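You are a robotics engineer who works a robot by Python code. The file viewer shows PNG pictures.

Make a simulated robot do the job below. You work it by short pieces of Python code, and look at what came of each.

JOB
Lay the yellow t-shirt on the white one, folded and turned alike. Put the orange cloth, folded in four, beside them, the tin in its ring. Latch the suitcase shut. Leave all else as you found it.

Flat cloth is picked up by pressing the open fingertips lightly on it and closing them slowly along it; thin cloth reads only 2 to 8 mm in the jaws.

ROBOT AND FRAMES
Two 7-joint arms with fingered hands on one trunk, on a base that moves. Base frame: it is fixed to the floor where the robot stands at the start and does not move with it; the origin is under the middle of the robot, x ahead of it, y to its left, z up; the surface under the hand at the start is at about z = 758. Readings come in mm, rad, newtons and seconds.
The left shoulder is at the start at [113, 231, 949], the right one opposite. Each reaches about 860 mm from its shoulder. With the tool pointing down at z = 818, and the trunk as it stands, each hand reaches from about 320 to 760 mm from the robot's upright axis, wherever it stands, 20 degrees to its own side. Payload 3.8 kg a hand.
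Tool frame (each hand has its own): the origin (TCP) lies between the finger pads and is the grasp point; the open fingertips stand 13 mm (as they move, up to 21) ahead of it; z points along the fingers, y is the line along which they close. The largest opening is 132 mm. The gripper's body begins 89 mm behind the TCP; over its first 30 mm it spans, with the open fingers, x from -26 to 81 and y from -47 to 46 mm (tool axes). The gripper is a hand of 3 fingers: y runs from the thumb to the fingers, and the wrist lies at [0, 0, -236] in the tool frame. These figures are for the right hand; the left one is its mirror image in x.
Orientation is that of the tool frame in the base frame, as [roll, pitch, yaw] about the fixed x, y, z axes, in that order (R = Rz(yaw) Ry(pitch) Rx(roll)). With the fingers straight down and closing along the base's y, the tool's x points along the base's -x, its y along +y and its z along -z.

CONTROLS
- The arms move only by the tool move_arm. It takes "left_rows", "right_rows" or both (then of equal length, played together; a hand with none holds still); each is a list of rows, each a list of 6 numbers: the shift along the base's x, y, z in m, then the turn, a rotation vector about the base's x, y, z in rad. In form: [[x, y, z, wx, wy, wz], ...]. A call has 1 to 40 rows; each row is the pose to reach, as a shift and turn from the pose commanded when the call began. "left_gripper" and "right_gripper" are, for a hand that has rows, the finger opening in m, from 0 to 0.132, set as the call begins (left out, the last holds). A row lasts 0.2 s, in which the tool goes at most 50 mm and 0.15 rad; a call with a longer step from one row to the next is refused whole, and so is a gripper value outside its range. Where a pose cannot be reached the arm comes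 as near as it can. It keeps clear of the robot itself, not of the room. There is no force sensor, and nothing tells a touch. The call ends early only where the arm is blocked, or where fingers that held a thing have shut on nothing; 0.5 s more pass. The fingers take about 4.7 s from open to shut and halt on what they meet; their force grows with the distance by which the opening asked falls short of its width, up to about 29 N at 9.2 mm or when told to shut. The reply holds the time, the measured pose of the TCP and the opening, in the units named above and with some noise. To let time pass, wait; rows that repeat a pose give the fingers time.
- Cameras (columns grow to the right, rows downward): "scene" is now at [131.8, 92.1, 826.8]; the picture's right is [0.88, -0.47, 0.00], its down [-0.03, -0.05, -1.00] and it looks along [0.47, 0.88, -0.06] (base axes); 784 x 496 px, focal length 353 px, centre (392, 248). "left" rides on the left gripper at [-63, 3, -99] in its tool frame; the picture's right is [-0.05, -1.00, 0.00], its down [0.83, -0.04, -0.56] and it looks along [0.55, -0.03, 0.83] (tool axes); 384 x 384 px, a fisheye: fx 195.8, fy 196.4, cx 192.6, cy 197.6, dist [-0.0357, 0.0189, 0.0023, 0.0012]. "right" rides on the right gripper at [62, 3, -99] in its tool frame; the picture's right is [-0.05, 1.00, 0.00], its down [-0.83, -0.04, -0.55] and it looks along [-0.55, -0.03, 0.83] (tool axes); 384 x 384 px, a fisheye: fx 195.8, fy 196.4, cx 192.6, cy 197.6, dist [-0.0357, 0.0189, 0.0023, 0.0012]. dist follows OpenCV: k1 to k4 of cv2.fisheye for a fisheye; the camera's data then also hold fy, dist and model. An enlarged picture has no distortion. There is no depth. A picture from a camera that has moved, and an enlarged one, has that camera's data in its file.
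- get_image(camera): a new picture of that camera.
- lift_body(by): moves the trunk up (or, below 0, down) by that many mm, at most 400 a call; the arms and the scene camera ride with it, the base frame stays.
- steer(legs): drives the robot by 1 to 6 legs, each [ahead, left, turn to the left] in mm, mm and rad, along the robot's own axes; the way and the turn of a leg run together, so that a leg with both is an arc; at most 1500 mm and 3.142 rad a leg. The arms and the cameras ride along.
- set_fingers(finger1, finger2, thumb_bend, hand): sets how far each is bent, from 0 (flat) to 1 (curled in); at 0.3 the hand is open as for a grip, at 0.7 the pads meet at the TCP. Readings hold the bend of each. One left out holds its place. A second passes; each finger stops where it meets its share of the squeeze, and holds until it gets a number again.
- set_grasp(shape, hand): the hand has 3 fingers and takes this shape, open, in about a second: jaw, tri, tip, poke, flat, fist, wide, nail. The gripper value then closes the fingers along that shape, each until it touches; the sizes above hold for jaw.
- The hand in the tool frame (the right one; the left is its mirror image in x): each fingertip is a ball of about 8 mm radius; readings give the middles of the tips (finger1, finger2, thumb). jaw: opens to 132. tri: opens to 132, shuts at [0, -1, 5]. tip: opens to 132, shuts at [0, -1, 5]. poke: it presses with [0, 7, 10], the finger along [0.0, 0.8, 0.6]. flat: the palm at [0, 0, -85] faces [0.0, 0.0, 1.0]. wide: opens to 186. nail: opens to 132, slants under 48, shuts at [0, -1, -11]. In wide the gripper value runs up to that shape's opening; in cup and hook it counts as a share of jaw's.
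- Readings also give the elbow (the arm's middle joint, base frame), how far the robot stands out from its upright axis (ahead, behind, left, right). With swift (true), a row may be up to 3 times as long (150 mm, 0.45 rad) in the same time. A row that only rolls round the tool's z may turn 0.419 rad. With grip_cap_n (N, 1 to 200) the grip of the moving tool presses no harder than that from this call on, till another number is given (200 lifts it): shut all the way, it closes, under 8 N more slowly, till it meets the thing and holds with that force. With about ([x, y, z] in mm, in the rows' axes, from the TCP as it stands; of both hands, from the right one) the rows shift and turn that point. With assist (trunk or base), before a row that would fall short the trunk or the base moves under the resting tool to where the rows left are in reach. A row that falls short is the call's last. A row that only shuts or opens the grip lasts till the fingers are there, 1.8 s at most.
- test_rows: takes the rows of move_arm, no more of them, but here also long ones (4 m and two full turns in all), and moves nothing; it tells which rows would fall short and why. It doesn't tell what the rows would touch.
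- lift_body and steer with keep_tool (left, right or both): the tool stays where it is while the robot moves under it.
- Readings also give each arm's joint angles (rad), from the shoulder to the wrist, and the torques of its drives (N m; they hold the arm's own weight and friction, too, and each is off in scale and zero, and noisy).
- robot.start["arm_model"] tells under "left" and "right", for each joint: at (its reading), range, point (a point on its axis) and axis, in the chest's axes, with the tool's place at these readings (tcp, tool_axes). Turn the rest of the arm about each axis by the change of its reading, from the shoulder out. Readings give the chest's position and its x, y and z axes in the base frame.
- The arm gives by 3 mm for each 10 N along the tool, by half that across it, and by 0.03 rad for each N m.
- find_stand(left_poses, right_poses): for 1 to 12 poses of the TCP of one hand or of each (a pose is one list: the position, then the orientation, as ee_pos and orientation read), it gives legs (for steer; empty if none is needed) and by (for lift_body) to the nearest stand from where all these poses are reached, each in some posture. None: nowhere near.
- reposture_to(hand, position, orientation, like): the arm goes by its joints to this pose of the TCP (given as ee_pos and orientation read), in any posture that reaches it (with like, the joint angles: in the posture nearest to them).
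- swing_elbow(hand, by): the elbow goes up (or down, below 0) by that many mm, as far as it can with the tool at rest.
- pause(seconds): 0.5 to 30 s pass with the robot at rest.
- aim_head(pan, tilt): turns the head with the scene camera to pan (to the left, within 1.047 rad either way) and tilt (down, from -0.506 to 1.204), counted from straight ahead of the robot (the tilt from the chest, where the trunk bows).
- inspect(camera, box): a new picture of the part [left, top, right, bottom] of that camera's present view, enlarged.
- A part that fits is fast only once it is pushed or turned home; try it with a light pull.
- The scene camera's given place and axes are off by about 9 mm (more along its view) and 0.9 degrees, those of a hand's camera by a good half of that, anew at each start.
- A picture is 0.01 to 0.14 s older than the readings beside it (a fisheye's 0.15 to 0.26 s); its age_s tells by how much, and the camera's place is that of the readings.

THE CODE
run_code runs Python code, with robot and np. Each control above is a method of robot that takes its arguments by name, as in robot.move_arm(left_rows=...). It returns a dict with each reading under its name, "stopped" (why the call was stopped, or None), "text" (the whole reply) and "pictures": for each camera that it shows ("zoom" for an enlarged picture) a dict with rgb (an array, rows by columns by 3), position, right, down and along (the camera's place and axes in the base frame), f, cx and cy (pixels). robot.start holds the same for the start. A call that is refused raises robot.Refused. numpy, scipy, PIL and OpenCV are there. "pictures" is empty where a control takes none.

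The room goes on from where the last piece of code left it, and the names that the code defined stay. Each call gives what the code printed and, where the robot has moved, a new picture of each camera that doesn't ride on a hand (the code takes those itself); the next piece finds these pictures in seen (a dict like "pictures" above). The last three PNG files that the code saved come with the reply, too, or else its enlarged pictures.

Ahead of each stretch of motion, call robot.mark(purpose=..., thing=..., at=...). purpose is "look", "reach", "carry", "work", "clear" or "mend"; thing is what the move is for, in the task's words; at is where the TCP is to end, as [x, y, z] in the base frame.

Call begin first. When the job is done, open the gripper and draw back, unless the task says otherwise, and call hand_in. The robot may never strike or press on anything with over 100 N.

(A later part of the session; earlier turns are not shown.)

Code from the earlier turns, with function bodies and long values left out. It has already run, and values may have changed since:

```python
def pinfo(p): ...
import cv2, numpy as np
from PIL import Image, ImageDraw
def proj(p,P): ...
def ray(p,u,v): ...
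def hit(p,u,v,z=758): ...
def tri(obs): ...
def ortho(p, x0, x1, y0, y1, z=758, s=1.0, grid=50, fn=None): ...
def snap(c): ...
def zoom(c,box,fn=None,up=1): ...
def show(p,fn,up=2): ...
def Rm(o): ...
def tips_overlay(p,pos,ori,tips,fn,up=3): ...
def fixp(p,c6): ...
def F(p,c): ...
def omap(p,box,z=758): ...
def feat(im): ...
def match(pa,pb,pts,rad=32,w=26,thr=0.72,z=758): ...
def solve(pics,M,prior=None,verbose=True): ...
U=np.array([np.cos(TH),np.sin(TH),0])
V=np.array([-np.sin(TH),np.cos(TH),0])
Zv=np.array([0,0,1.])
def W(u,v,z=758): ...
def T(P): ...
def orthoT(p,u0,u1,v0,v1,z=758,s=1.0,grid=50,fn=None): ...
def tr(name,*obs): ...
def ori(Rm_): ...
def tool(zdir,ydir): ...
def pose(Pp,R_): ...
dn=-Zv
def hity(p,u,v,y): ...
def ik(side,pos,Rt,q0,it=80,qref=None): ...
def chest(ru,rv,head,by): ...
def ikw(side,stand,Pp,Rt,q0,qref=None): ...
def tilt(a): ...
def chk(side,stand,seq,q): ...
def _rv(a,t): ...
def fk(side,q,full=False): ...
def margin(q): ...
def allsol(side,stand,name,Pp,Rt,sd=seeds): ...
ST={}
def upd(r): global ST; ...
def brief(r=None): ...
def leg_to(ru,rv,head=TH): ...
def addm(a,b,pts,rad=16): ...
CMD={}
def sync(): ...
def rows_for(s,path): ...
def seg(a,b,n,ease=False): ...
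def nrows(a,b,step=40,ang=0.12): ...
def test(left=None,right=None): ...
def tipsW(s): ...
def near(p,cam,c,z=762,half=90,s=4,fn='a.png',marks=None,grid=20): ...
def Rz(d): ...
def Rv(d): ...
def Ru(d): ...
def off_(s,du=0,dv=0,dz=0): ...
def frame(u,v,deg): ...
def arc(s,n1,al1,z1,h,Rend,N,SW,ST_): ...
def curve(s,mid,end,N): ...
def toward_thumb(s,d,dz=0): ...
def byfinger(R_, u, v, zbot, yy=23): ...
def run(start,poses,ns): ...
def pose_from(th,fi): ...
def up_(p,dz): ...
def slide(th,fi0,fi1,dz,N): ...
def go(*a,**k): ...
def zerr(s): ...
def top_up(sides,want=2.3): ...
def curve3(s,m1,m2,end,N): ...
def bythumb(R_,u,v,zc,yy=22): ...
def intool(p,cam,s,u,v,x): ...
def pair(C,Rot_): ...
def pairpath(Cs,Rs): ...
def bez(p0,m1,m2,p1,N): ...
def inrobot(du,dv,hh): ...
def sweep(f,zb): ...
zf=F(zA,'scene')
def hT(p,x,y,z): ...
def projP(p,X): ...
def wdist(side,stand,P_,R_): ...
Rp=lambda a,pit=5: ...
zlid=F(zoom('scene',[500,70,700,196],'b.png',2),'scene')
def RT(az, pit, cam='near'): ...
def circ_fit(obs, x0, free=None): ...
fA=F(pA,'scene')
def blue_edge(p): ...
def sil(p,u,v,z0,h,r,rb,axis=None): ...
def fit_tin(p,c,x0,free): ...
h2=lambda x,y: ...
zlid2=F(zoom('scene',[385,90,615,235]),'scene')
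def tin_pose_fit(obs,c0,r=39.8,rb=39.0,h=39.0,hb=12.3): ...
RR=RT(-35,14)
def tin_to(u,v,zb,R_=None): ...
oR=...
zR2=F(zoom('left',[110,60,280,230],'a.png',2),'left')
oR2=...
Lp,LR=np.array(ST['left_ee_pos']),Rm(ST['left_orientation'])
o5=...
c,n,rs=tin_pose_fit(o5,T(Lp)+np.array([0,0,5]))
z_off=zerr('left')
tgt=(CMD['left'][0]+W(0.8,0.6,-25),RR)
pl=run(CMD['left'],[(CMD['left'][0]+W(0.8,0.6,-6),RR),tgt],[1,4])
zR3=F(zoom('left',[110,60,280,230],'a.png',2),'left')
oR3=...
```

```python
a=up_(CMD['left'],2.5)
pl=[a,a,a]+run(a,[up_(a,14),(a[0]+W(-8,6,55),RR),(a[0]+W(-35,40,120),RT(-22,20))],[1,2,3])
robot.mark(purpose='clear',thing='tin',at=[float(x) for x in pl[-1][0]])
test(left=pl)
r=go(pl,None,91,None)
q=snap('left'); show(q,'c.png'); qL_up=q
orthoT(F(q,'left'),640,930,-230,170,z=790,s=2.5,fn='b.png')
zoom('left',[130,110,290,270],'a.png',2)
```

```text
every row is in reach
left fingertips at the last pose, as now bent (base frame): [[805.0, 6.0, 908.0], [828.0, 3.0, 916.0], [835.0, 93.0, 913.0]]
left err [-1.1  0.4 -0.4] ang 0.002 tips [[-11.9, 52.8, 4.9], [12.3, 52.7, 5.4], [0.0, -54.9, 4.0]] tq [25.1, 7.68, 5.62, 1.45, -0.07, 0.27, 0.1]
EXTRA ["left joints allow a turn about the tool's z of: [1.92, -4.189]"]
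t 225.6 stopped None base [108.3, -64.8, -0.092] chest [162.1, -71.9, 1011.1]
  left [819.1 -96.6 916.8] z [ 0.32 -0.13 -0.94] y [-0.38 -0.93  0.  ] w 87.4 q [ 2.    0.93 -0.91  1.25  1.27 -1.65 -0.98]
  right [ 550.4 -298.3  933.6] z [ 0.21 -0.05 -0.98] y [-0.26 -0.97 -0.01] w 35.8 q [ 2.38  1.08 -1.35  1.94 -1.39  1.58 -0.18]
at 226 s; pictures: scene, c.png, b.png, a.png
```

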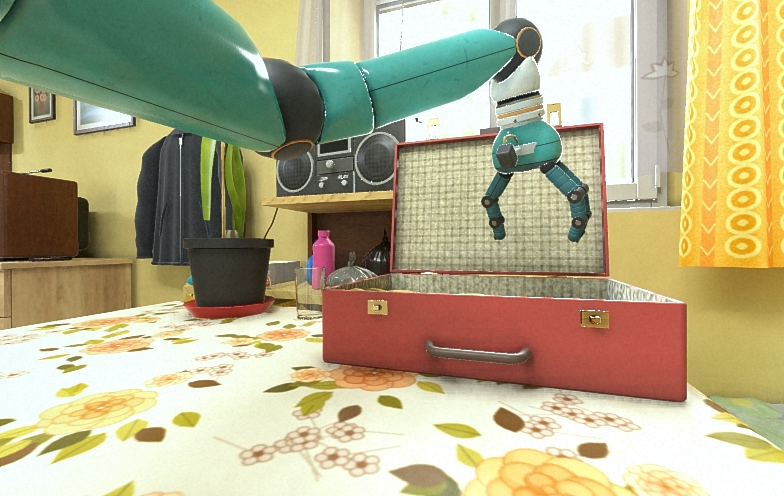

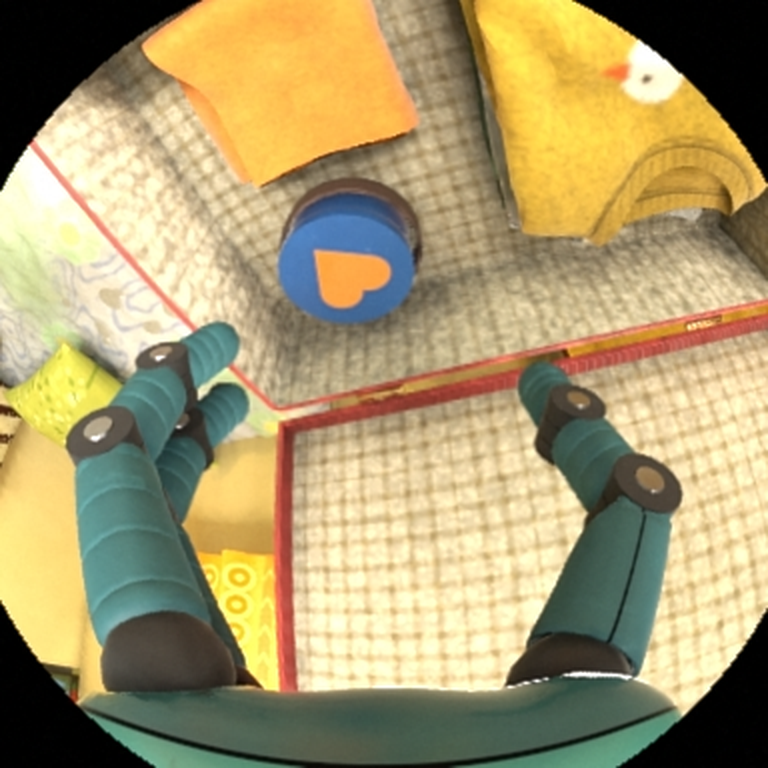

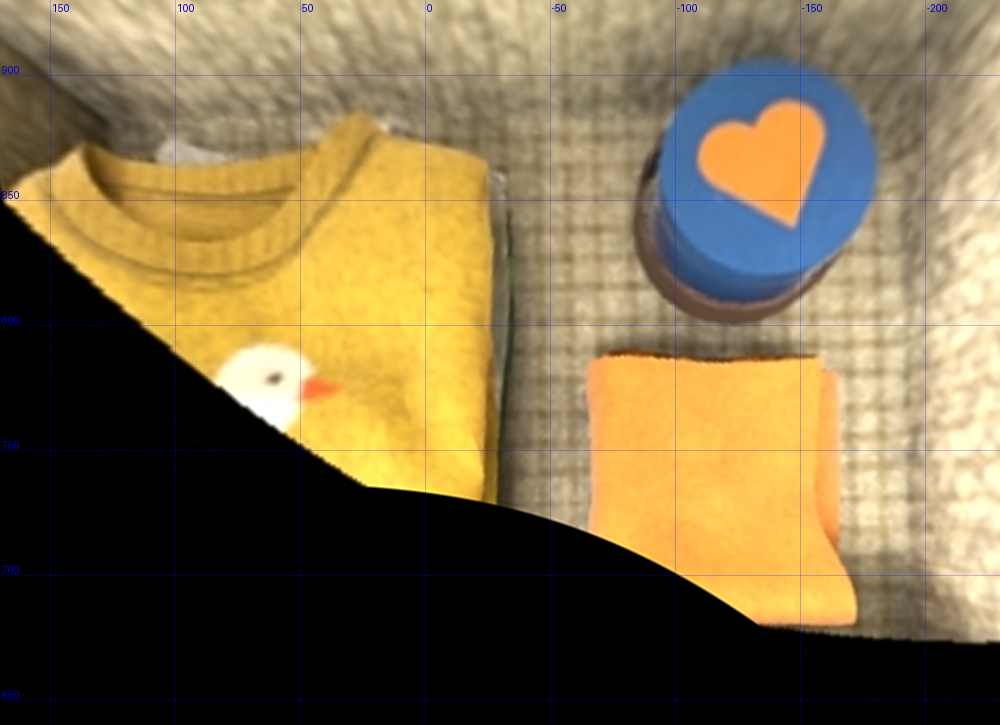

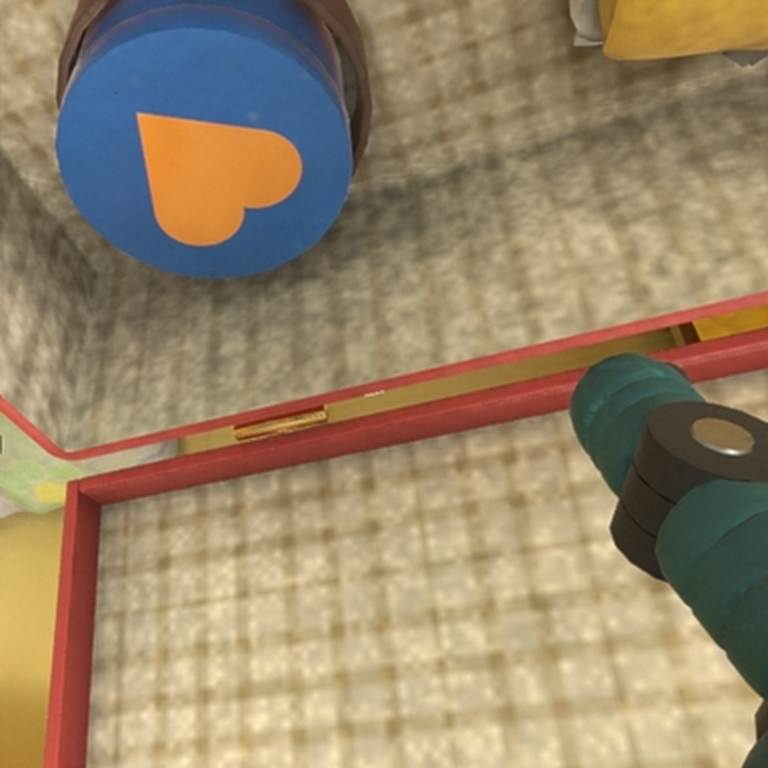

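```python
zH=F(zoom('left',[130,110,290,270]),'left')
zs1=F(zoom('scene',[530,250,630,313],'a.png',2),'scene')
Image.fromarray(zlid2['rgb']).resize((1568,992),Image.LANCZOS).save('b.png')
zH2=F(zoom('left',[290,110,384,204],'c.png',2),'left')
```

```text
at 226 s; pictures: a.png, b.png, c.png
```

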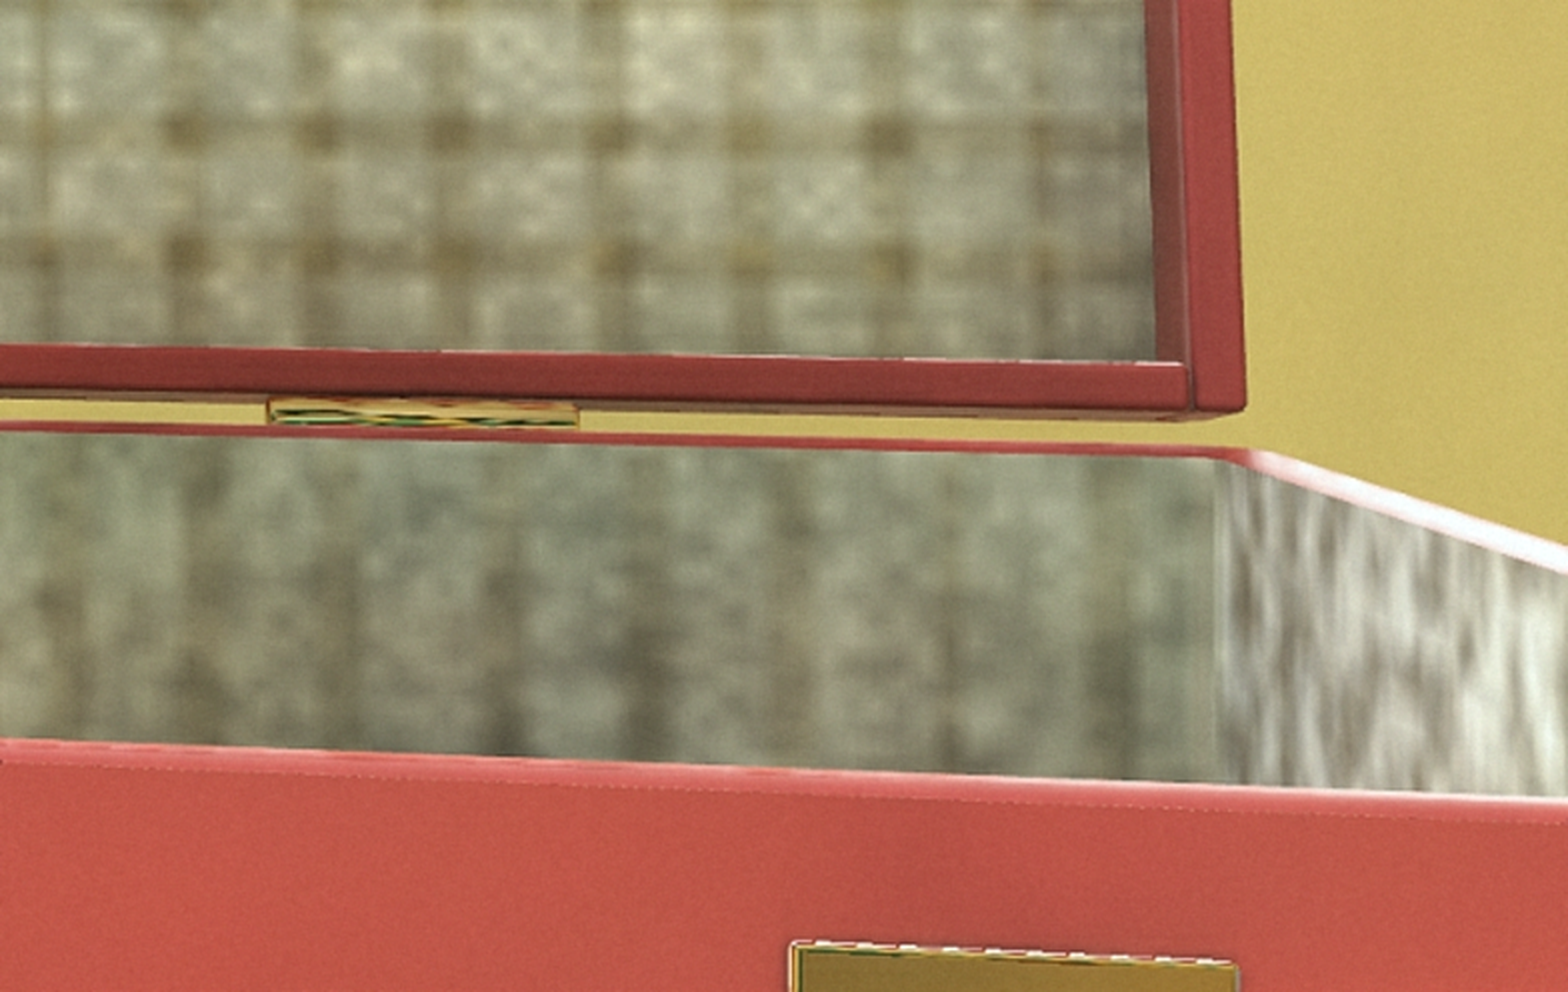

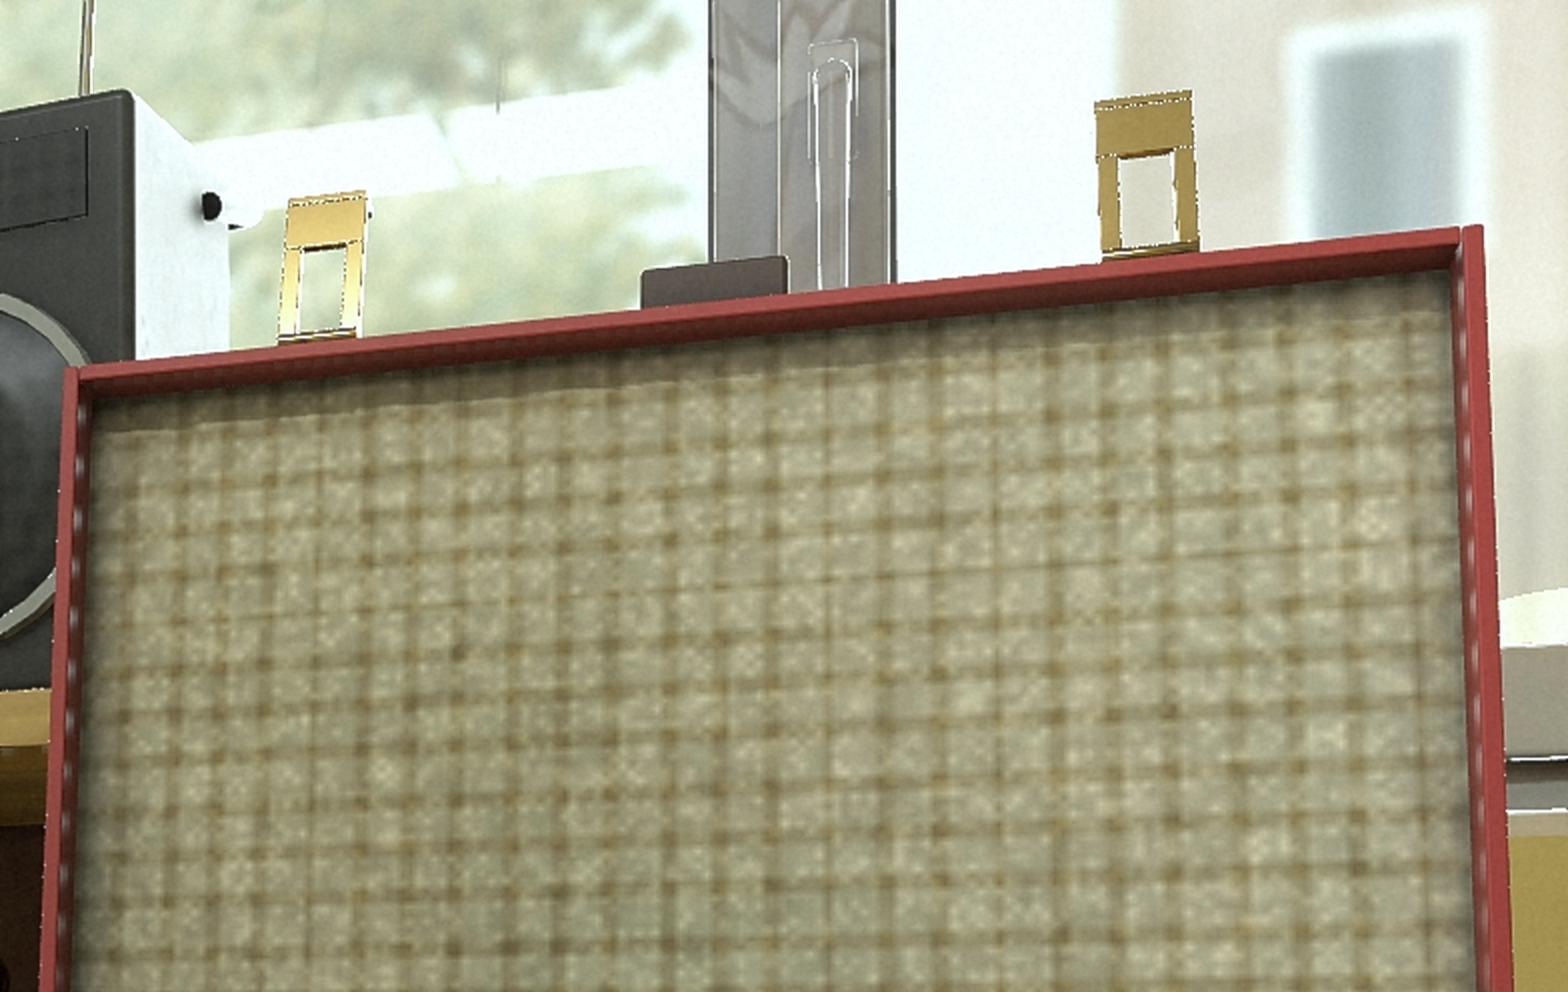

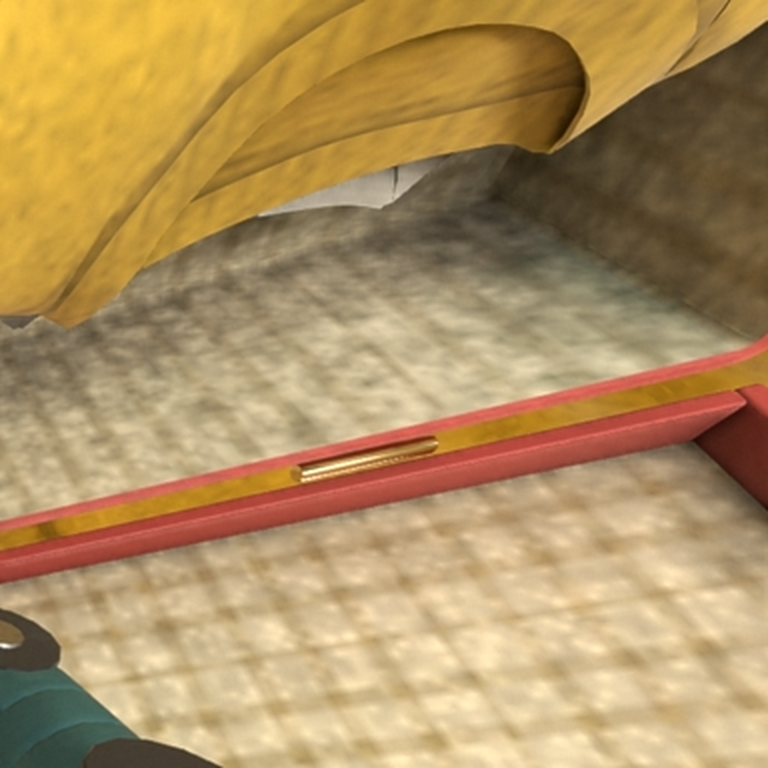

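```python
H=lambda p_,x,y:(p_,x/2,y/2)
tr('R hinge right end',H(zs1,578,416),H(zH,236,434),H(zf,796,149))
tr('R hinge left end',H(zs1,270,411),H(zH,327,414),H(zf,718,150))
tr('lid back-right outer corner',H(zs1,1246,408),H(zH,67,482),H(zf,958,137))
tr('case back-right inner corner',H(zs1,1220,458),H(zH,66,452))
tr('L hinge right end',H(zH2,298,475),H(zf,230,154)); tr('L hinge left end',H(zH2,437,444),H(zf,155,156))
tr('lid top-left',H(fA,464.5,26),H(zlid,112,521),H(zlid2,64,368))
tr('lid top-right',H(fA,942.5,25),H(zlid2,1483,225))
tr('tab TL',H(fA,681,5),H(zlid,921,335),H(zlid2,641,271)); tr('tab TR',H(fA,729,4),H(zlid,1146,295),H(zlid2,786,256))
def atu(p_,x,y,uu):
    d=ray(p_,x/2,y/2); o=np.asarray(p_['position']); return T(o+d*(uu-o@U)/(d@U))
for uu in (955,965,975): print(uu,'haspR tip',atu(zlid2,1142,96,uu+8),'win top',atu(zlid2,1146,153,uu+5),'base',atu(zlid2,1150,251,uu),'lid edge',atu(zlid2,1150,259,uu-7),'tab top',atu(zlid2,713,263,uu+8), 'edge',atu(zlid2,713,302,uu-7))
print(T(zlid2['position']),T(zlid['position']))
```

```text
R hinge right end [ 923.  -149.3  844.2] [0.4 0.6 0.2]
R hinge left end [ 922.5 -119.2  844.2] [0.7 0.9 0.3]
lid back-right outer corner [ 926.8 -212.4  846.8] [0.6 0.3 0.5]
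case back-right inner corner [ 916.3 -207.5  842.1] [0. 0.]
L hinge right end [909.5  66.2 849.4] [0.4 0.4]
L hinge left end [906.9  94.1 850.3] [1. 1.]
lid top-left [ 964.2  162.5 1106.7] [0.2 0.7 0.5]
lid top-right [ 965.6 -211.5 1104.8] [0.1 0.1]
tab TL [ 978.6   -5.5 1120.7] [0.4 0.2 0.6]
tab TR [ 979.5  -44.4 1120.8] [0.7 0.7 0.2]
955 haspR tip [ 963.  -133.6 1146.9] win top [ 960.  -134.2 1131. ] base [ 955.  -134.6 1104.2] lid edge [ 948.  -133.9 1100. ] tab top [ 963.   -25.8 1116.2] edge [ 948.   -26.7 1101. ]
965 haspR tip [ 973.  -134.5 1150.5] win top [ 970.  -135.1 1134.4] base [ 965.  -135.5 1107.2] lid edge [ 958.  -134.8 1103. ] tab top [ 973.   -25.2 1119.3] edge [ 958.   -26.1 1104. ]
975 haspR tip [ 983.  -135.4 1154.1] win top [ 980.  -136.  1137.8] base [ 975.  -136.5 1110.2] lid edge [ 968.  -135.8 1106. ] tab top [ 983.   -24.5 1122.5] edge [ 968.   -25.4 1107. ]
[276.9 -70.4 899.9] [266.7 -24.1 899.4]
at 226 s; pictures: none, as the robot has not moved
```

```python
HU,HZ=918.0,846.0
def RL(phi,az=0):
    f=np.radians(phi); return Rz(az)@tool(np.sin(f)*U+np.cos(f)*dn,np.cos(f)*U+np.sin(f)*Zv)
def lidP(al,r_,n_,v_):
    a=np.radians(al); return W(HU-r_*np.cos(a)+n_*np.sin(a),v_,HZ+r_*np.sin(a)+n_*np.cos(a))
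YF,YT=37.0,39.0
def Fp(al,r_,n_,phi,v_=-25): R_=RL(phi); return (lidP(al,r_,n_,v_)-R_@np.array([0,YF,5.]),R_)
def Tp(al,r_,n_,phi,v_=-25): R_=RL(phi); return (lidP(al,r_,n_,v_)-R_@np.array([0,-YT,4.]),R_)
preL=Fp(100,302,-15,54)
pl=curve3('left',W(800,-70,1000),W(850,-25,1090),preL,16)
hook=[Fp(100,298,30,54),Fp(100,274,30,54)]
arc=[Fp(92,274,28,54),Fp(84,274,28,54)]+[Tp(a_,r_,0,54) for a_,r_ in [(70,222),(55,232),(40,240),(25,246),(12,250),(4,250)]]
for x in [preL]+hook+arc: print(T(x[0]))
test(left=pl+hook+arc)
def ikreal(side,P_,R_,q0):
    c=np.array(ST['chest position']); Rc=np.array(ST['chest axes']).T
    return ik(side,Rc.T@(P_-c),Rc.T@R_,q0,qref=q0)
q_=np.array(ST['left_joint angles']); c=np.array(ST['chest position']); Rc=np.array(ST['chest axes']).T
for x in pl[1::3]+[preL]+hook+arc:
    q_,e,a=ikreal('left',x[0],x[1],q_); print(np.round(q_,2),round(e,1),round(margin(q_),2),T(c+Rc@fk('left',q_,True)[2][3]))
```

```text
[ 929.9  -25.  1119. ]
[ 973.5  -25.  1107.3]
[ 969.3  -25.  1083.6]
[ 929.8  -25.  1091.9]
[ 891.4  -25.  1094.4]
[ 861.8  -25.  1088.5]
[ 804.6  -25.  1069.9]
[ 753.8  -25.  1034.2]
[714.7 -25.  983.9]
[693.2 -25.  931.9]
[688.3 -25.  897.3]
every row is in reach
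left fingertips at the last pose, as now bent (base frame): [[718.0, 89.0, 937.0], [714.0, 113.0, 937.0], [653.0, 90.0, 850.0]]
[ 1.98  1.   -0.84  1.36  1.27 -1.64 -0.72] 0.0 0.37 [ 570.1  180.8 1039.4]
[ 1.98  1.08 -0.76  1.46  1.22 -1.62 -0.37] 0.0 0.39 [ 563.5  204.5 1046.5]
[ 1.99  1.1  -0.7   1.48  1.13 -1.6  -0.06] 0.0 0.4 [ 560.1  212.5 1054.4]
[ 2.03  1.08 -0.68  1.42  1.   -1.59  0.24] 0.0 0.42 [ 561.6  203.9 1062.8]
[ 2.09  1.01 -0.69  1.27  0.83 -1.57  0.51] 0.0 0.44 [ 566.4  177.6 1073.2]
[ 2.15  0.93 -0.72  1.11  0.71 -1.53  0.69] 0.0 0.48 [ 569.1  148.5 1083.1]
[ 2.2   0.84 -0.74  0.82  0.68 -1.37  0.58] 0.1 0.64 [ 569.2  116.9 1091.4]
[ 2.13  0.87 -0.74  0.94  0.68 -1.38  0.64] 0.0 0.62 [ 572.5  131.7 1072.3]
[ 2.08  0.95 -0.72  1.18  0.7  -1.52  0.73] 0.0 0.49 [ 570.9  159.2 1065.3]
[ 2.04  1.   -0.69  1.38  0.72 -1.63  0.82] 0.0 0.38 [ 568.1  179.7 1060. ]
[ 2.01  1.04 -0.67  1.53  0.74 -1.7   0.89] 0.0 0.31 [ 565.5  194.3 1053.5]
[ 1.93  1.1  -0.63  1.8   0.78 -1.83  1.04] 0.0 0.18 [ 560.2  216.6 1041. ]
[ 1.84  1.13 -0.61  2.04  0.8  -1.92  1.19] 0.0 0.09 [ 555.3  233.1 1022.4]
[ 1.72  1.14 -0.62  2.23  0.77 -1.97  1.33] 0.0 0.04 [550.3 244.8 996.7]
[ 1.61  1.14 -0.67  2.35  0.69 -1.97  1.43] 0.0 0.04 [544.1 253.1 969.4]
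[ 1.54  1.13 -0.72  2.38  0.6  -1.94  1.47] 0.0 0.07 [538.5 258.7 951.6]
at 226 s; pictures: scene
```

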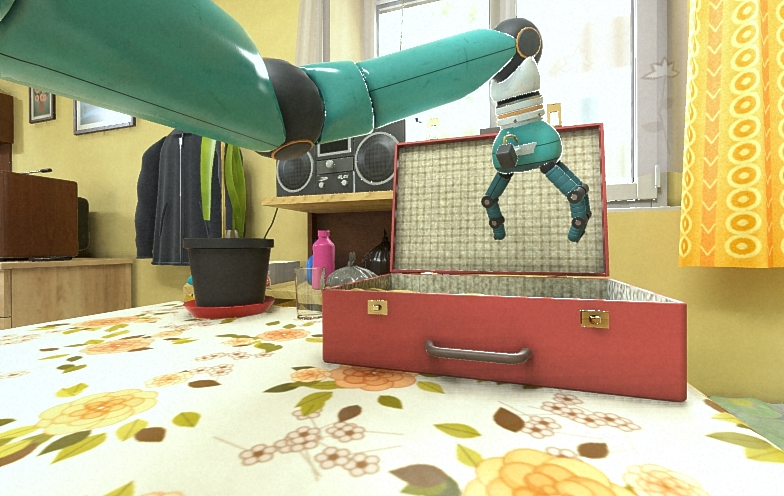

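```python
robot.mark(purpose='reach',thing='suitcase lid',at=[float(x) for x in Fp(100,274,30,54)[0]])
r=upd(robot.lift_body(by=90,keep_tool='right')); sync(); brief()
preL=Fp(100,303,-14,55)
pl=curve3('left',W(820,-70,1060),W(860,-25,1110),preL,15)
hook=[Fp(100,298,30,55),Fp(100,274,30,55)]
t_=robot.test_rows(left_rows=rows_for('left',pl+hook+arc))['text']; print(t_)
if 'every row' in t_ and not r['stopped']:
    r=go(pl,None,58,None,grip_cap_n=200)
    q=snap('left'); show(q,'c.png'); qLp=F(q,'left')
    zP=F(zoom('left',[90,100,290,300],'a.png',2),'left')
```

```text
t 227.7 stopped None base [108.3, -64.9, -0.092] chest [142.0, -70.4, 1101.7]
  left [ 820.   -96.6 1005.8] z [ 0.32 -0.13 -0.94] y [-0.38 -0.93 -0.  ] w 87.4 q [ 1.78  0.75 -0.65  1.12  1.05 -1.74 -1.11]
  right [ 550.1 -298.1  932.9] z [ 0.2  -0.05 -0.98] y [-0.26 -0.97 -0.01] w 35.8 q [ 2.12  1.01 -1.48  1.95 -1.54  1.39 -0.17]
every row is in reach
left fingertips at the last pose, as now bent (base frame): [[718.0, 89.0, 938.0], [714.0, 112.0, 938.0], [653.0, 89.0, 851.0]]
left err [-0.2  0.   1.1] ang 0.007 tips [[-11.6, 37.2, 4.6], [11.6, 36.9, 5.2], [-0.3, -37.7, 4.1]] tq [24.81, 9.5, 4.11, 3.67, -0.41, 0.59, 0.12]
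EXTRA ["left joints allow a turn about the tool's z of: [4.014, -3.142]"]
t 231.2 stopped None base [108.3, -64.8, -0.092] chest [141.9, -70.3, 1101.7]
  left [ 931.3  -25.  1120.5] z [ 0.82  0.   -0.57] y [0.57 0.   0.82] w 58.0 q [ 1.7   0.72 -0.35  1.2   0.36 -1.5   0.61]
  right [ 549.9 -297.6  933.9] z [ 0.2  -0.05 -0.98] y [-0.26 -0.97 -0.01] w 35.8 q [ 2.12  1.01 -1.48  1.95 -1.54  1.39 -0.17]
at 231 s; pictures: scene, c.png, a.png
```

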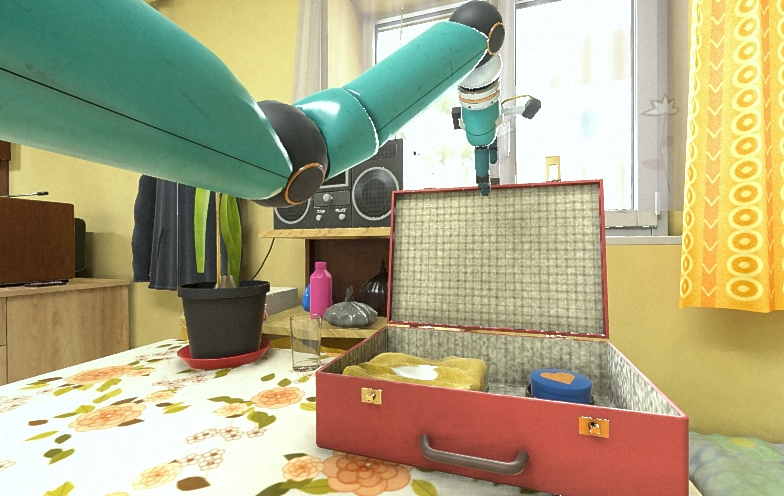

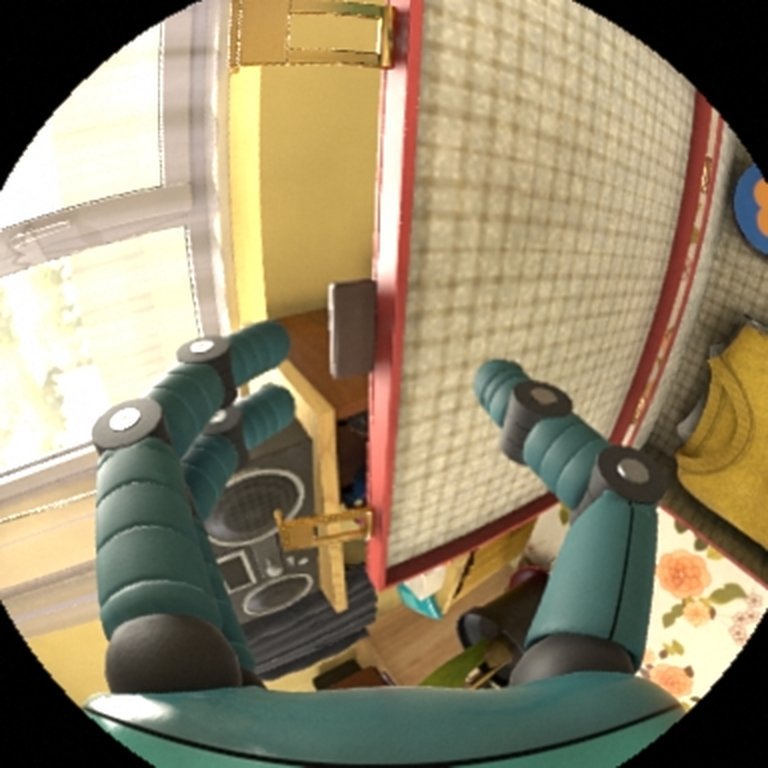

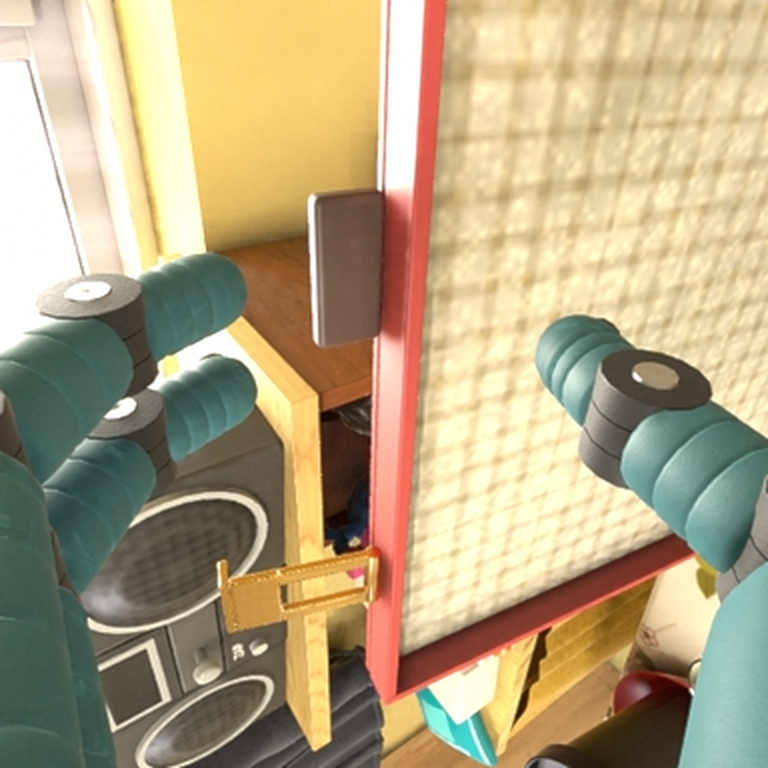

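```python
def lidrn(X,al=100):
    t=T(X); a=np.radians(al); du,dz=t[0]-HU,t[2]-HZ
    return round(float(-du*np.cos(a)+dz*np.sin(a)),1),round(float(du*np.sin(a)+dz*np.cos(a)),1)
X=tr('tab TR',H(zP,316,196),H(zlid2,786,256),H(fA,729,4)); print(lidrn(X))
X=tr('tab TL',H(zP,320,346),H(zlid2,641,271),H(fA,681,5)); print(lidrn(X))
X=tr('lid top-left',H(zP,389,703),H(zlid2,64,368)); print(lidrn(X))
def atv(p_,x,y,vv):
    d=ray(p_,x/2,y/2); o=np.asarray(p_['position']); return o+d*(vv-o@V)/(d@V)
for nm,xy,vv in [('tab top back',(308,200),-44.5),('tab top front',(317,196),-44.5),('tab root front',(383,190),-44.5),('tab TL',(320,346),-5.5),('corner back',(366,668),162),('corner rim',(389,703),162),('panel corner',(400,655),156),('hasp hinge',(373,548),75),('hasp tip',(224,580),75),('hasp lip',(220,561),75),('win end',(280,570),75)]:
    X=atv(zP,*xy,vv); print(nm,T(X),lidrn(X))
print([ (T(t),lidrn(t)) for t in tipsW('left')], T(zP['position']))
```

```text
tab TR [ 964.7  -44.5 1117.8] [0.5 1.4 1.6]
(275.8, -1.2)
tab TL [ 964.4   -6.7 1117.8] [0.4 1.2 1.4]
(275.7, -1.5)
lid top-left [ 946.3  156.6 1101. ] [0.6 0.6]
(256.0, -16.4)
tab top back [ 962.1  -44.5 1120.7] (278.2, -4.3)
tab top front [ 963.5  -44.5 1117.8] (275.6, -2.4)
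tab root front [ 960.5  -44.5 1102.7] (260.2, -2.7)
tab TL [ 965.5   -5.5 1116.9] (275.0, -0.3)
corner back [ 966.3  162.  1098.4] (257.0, 3.7)
corner rim [ 948.8  162.  1098.6] (254.1, -13.5)
panel corner [ 960.3  156.  1085.2] (242.9, 0.1)
hasp hinge [ 959.2   75.  1102.3] (259.6, -3.9)
hasp tip [ 974.3   75.  1148.1] (307.3, 3.0)
hasp lip [ 981.8   75.  1146.4] (306.9, 10.7)
win end [ 968.2   75.  1131.9] (290.3, -0.2)
[(array([ 956.3,  -36.4, 1148.5]), (304.6, -14.8)), (array([ 956.5,  -13.2, 1147.9]), (304.0, -14.5)), (array([ 913.2,  -25.5, 1087.2]), (236.7, -46.6))] [ 851.1  -86.3 1179.5]
at 231 s; pictures: none, as the robot has not moved
```

```python
zH3=F(zoom('left',[310,40,384,130],'a.png',2),'left'); zH4=F(zoom('left',[105,0,225,60],'b.png',2),'left')
pD=snap('scene'); zD=F(zoom('scene',[300,300,700,496],'c.png',2),'scene'); print(T(zD['position']))
```

```text
[288.  -72.8 996.7]
at 231 s; pictures: a.png, b.png, c.png
```

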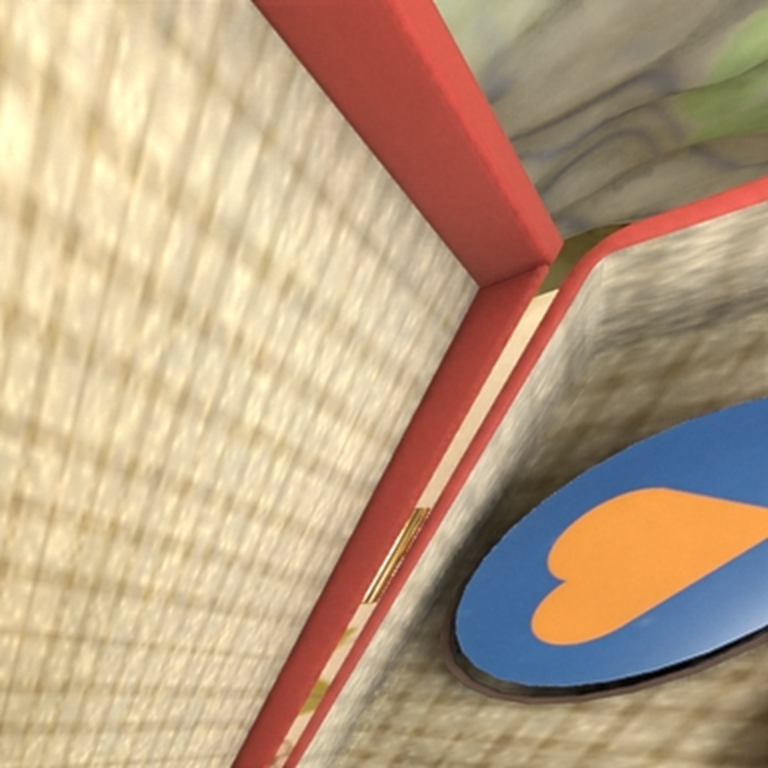

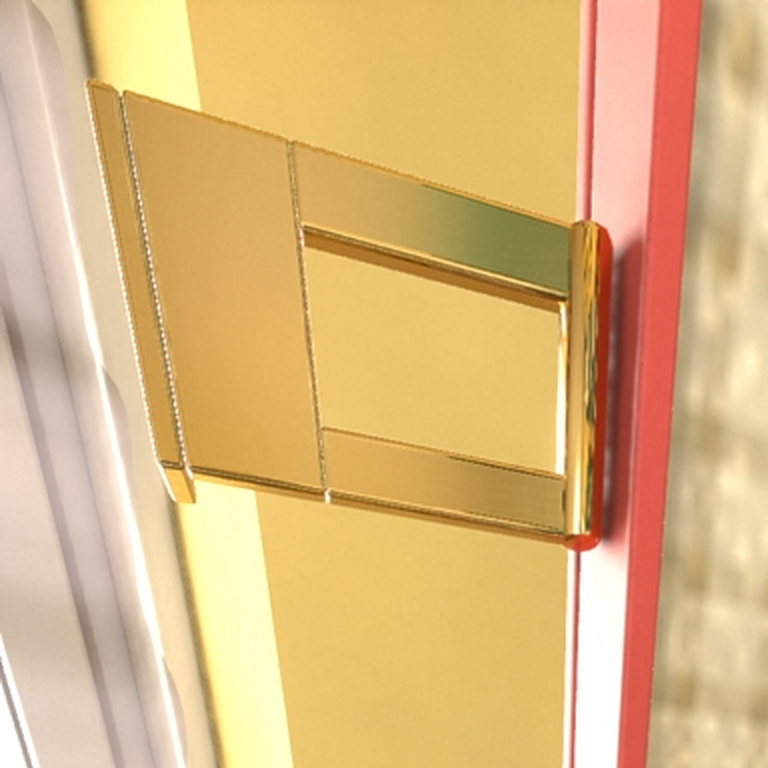

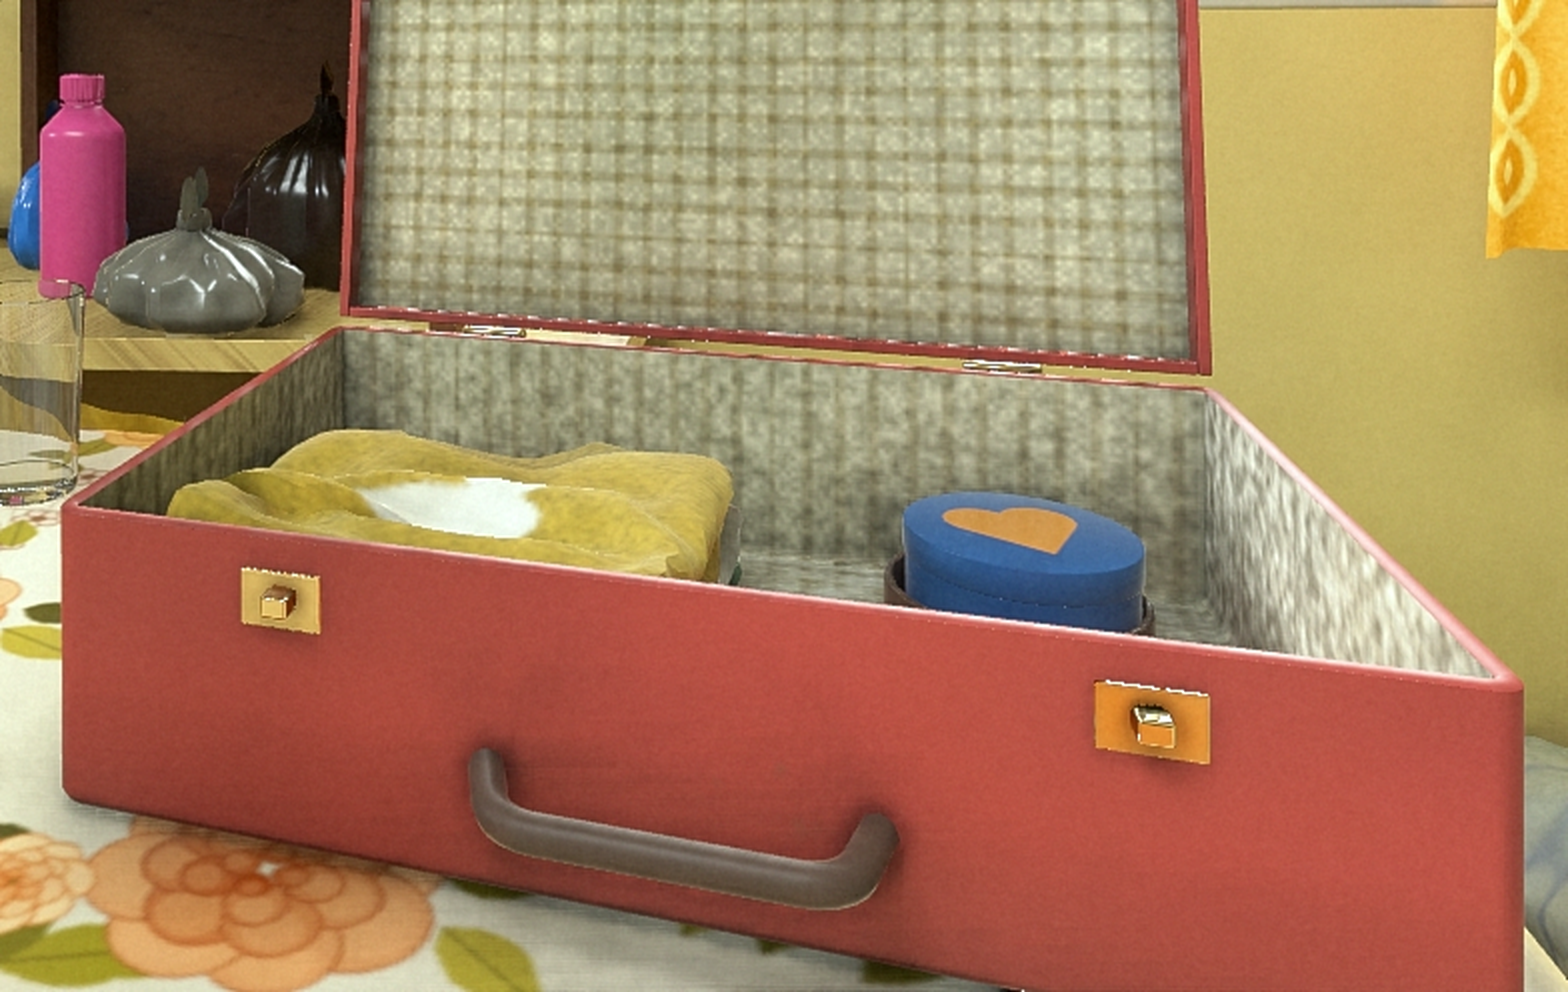

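```python
tr('R hinge right end',H(zH3,424,509),H(zH,236,434)); tr('R hinge left end',H(zH3,370,603),H(zH,327,414))
tr('R hinge right end +scene',H(zH3,424,509),H(zH,236,434),H(zD,1042,371),H(zs1,578,416)); tr('R hinge left end +scene',H(zH3,370,603),H(zH,327,414),H(zD,963,365),H(zs1,270,411))
tr('lid back-right corner',H(zH3,562,243),H(zH,67,482),H(zD,1211,373))
for nm,xy in [('FL bottom',(66,797)),('bottom mid',(500,887)),('bottom r',(1000,988))]: print(nm,T(hit(zD,xy[0]/2,xy[1]/2,758)))
for nm,xy in [('FL top',(63,505)),('mid top',(800,598)),('FR top',(1521,686))]: print(nm,T(hit(zD,xy[0]/2,xy[1]/2,843)))
for nm,xy,vv in [('hinge near',(584,542),-123),('tip near',(168,466),-123),('lip near',(185,500),-123),('win end',(327,495),-123),('hinge far',(587,226),-147),('tip far',(88,82),-147)]:
    X=atv(zH4,*xy,vv); print(nm,T(X))
```

```text
R hinge right end [ 909.6 -142.8  854.2] [0.1 0.1]
R hinge left end [ 909.2 -114.5  854. ] [0.1 0.1]
R hinge right end +scene [ 913.1 -146.7  846.5] [3.1 4.1 1.9 2.2]
R hinge left end +scene [ 912.5 -117.2  846.7] [2.8 3.9 1.5 2.3]
lid back-right corner [ 916.  -206.7  850.6] [2.3 3.2 2.9]
FL bottom [651.  150.8 758. ]
bottom mid [651.2  16.3 758. ]
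bottom r [ 652.4 -107.3  758. ]
FL top [660.  156.5 843. ]
mid top [661.2 -61.2 843. ]
FR top [ 663.7 -214.7  843. ]
hinge near [ 968.7 -123.  1096.7]
tip near [ 985.7 -123.  1146.3]
lip near [ 995.4 -123.  1142.5]
win end [ 979.8 -123.  1129. ]
hinge far [ 966.  -147.  1099.8]
tip far [ 983.6 -147.  1147.7]
at 231 s; pictures: none, as the robot has not moved
```

```python
HU,HZ=913.0,847.0; YF,YT=40.0,41.0
k1=Fp(98,294,30,51); k2=Fp(98,282,38,50); k3=Fp(98,267,36,50)
pl=run(CMD['left'],[k1,k2,k3],[3,1,2])
pull=[Fp(a_,267,n_,f_) for a_,n_,f_ in [(96.5,35,50.5),(94,34,51.5),(91,33,53),(88,33,54.5),(85,33,56),(82,33,57),(79,33,58),(76,33,58)]]
for x in pl+pull: print(T(x[0]), lidrn(x[0]+x[1]@np.array([0,-YT,4.]),98))
t_=robot.test_rows(left_rows=rows_for('left',pl+pull))['text']; print(t_)
if 'every row' in t_:
    r=go(pl,None,64,None)
    q=snap('left'); zoom('left',[90,100,290,300],'a.png',2)
```

```text
[ 939.2  -25.  1114.9] (230.9, -27.3)
[ 946.9  -25.  1110.5] (228.0, -19.9)
[ 954.6  -25.  1106. ] (225.0, -12.5)
[ 960.3  -25.  1093.5] (213.9, -5.8)
[ 958.3  -25.  1086.3] (206.4, -6.8)
[ 956.3  -25.  1079. ] (198.9, -7.8)
[ 948.7  -25.  1080.6] (199.3, -15.2)
[ 936.7  -25.  1082.8] (199.4, -26.7)
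[ 922.6  -25.  1084.4] (198.7, -39.9)
[ 909.4  -25.  1085.3] (197.3, -52.2)
[ 896.1  -25.  1085.5] (195.3, -64.3)
[ 882.5  -25.  1085.2] (192.8, -77.0)
[ 869.   -25.  1084.1] (189.6, -89.6)
[ 855.   -25.  1082.8] (186.3, -103.2)
every row is in reach
left fingertips at the last pose, as now bent (base frame): [[871.0, 116.0, 1112.0], [867.0, 139.0, 1112.0], [829.0, 120.0, 1049.0]]
left err [-0.4 -0.1  1.2] ang 0.005 tips [[-11.9, 39.9, 4.8], [12.3, 39.6, 4.8], [0.1, -40.6, 4.5]] tq [25.98, 10.14, 3.83, 4.11, -0.31, 0.51, 0.18]
EXTRA ["left joints allow a turn about the tool's z of: [3.84, -2.967]"]
t 232.8 stopped None base [108.3, -64.9, -0.092] chest [142.1, -70.4, 1101.7]
  left [ 955.9  -25.1 1080.2] z [ 0.77  0.   -0.64] y [0.64 0.   0.77] w 63.3 q [ 1.74  0.67 -0.35  0.99  0.38 -1.42  0.55]
  right [ 550.1 -297.7  933.8] z [ 0.2  -0.05 -0.98] y [-0.26 -0.97 -0.01] w 35.8 q [ 2.12  1.01 -1.48  1.95 -1.54  1.39 -0.17]
at 233 s; pictures: scene, a.png
```

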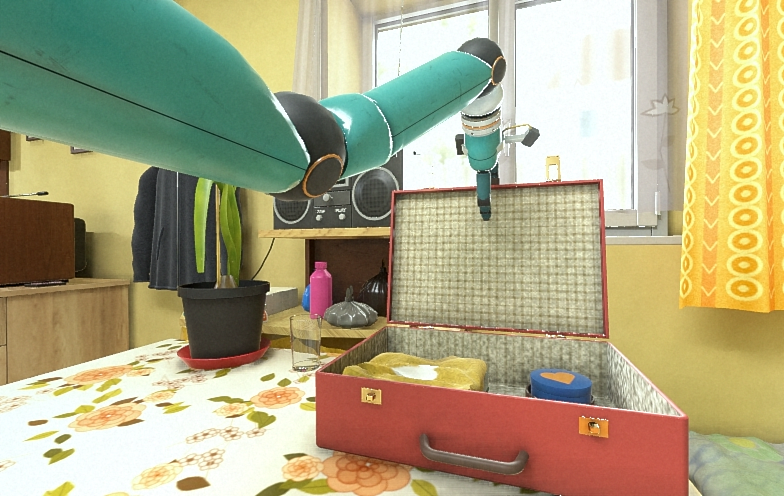

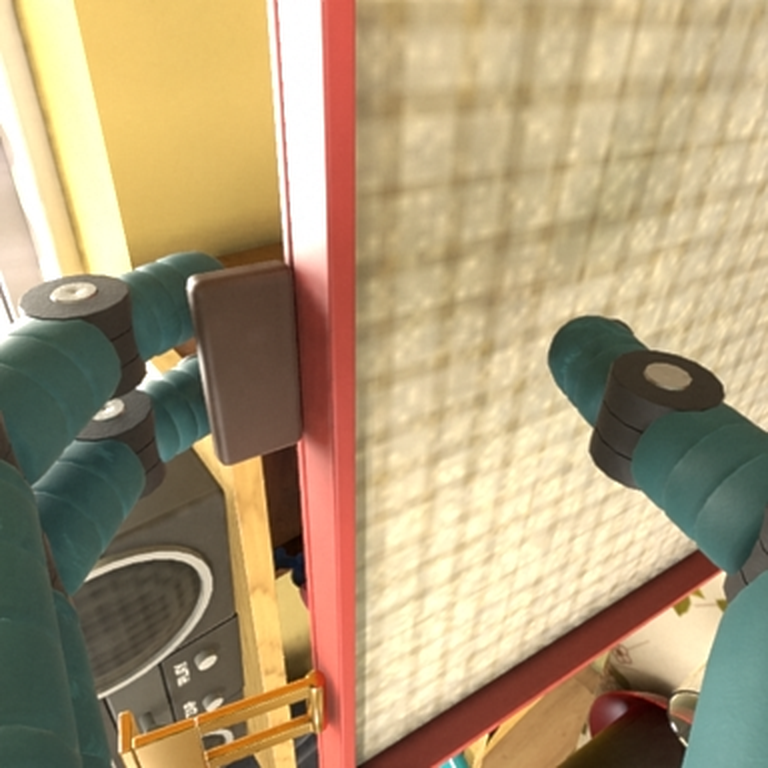

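```python
robot.mark(purpose='work',thing='suitcase lid',at=[float(x) for x in Tp(3,250,0,56)[0]])
r=go(pull,None)
q=snap('left'); zQ=F(zoom('left',[90,100,290,300],'a.png',2),'left')
```

```text
left err [-0.9 -0.5  0.8] ang 0.006 tips [[-11.9, 39.9, 4.8], [12.3, 39.6, 4.8], [0.1, -40.6, 4.5]] tq [22.8, 10.67, 5.03, 2.44, -0.44, 0.52, 0.14]
EXTRA ["left joints allow a turn about the tool's z of: [4.363, -3.491]"]
t 234.7 stopped None base [108.3, -64.9, -0.092] chest [141.5, -70.2, 1102.4]
  left [ 854.   -25.5 1083.6] z [ 0.85 -0.   -0.53] y [0.53 0.   0.85] w 63.8 q [ 1.46  0.76 -0.33  1.67  0.31 -1.68  0.77]
  right [ 549.8 -297.9  933.8] z [ 0.2  -0.05 -0.98] y [-0.26 -0.97 -0.01] w 35.8 q [ 2.12  1.01 -1.48  1.95 -1.54  1.39 -0.17]
at 235 s; pictures: scene, a.png
```

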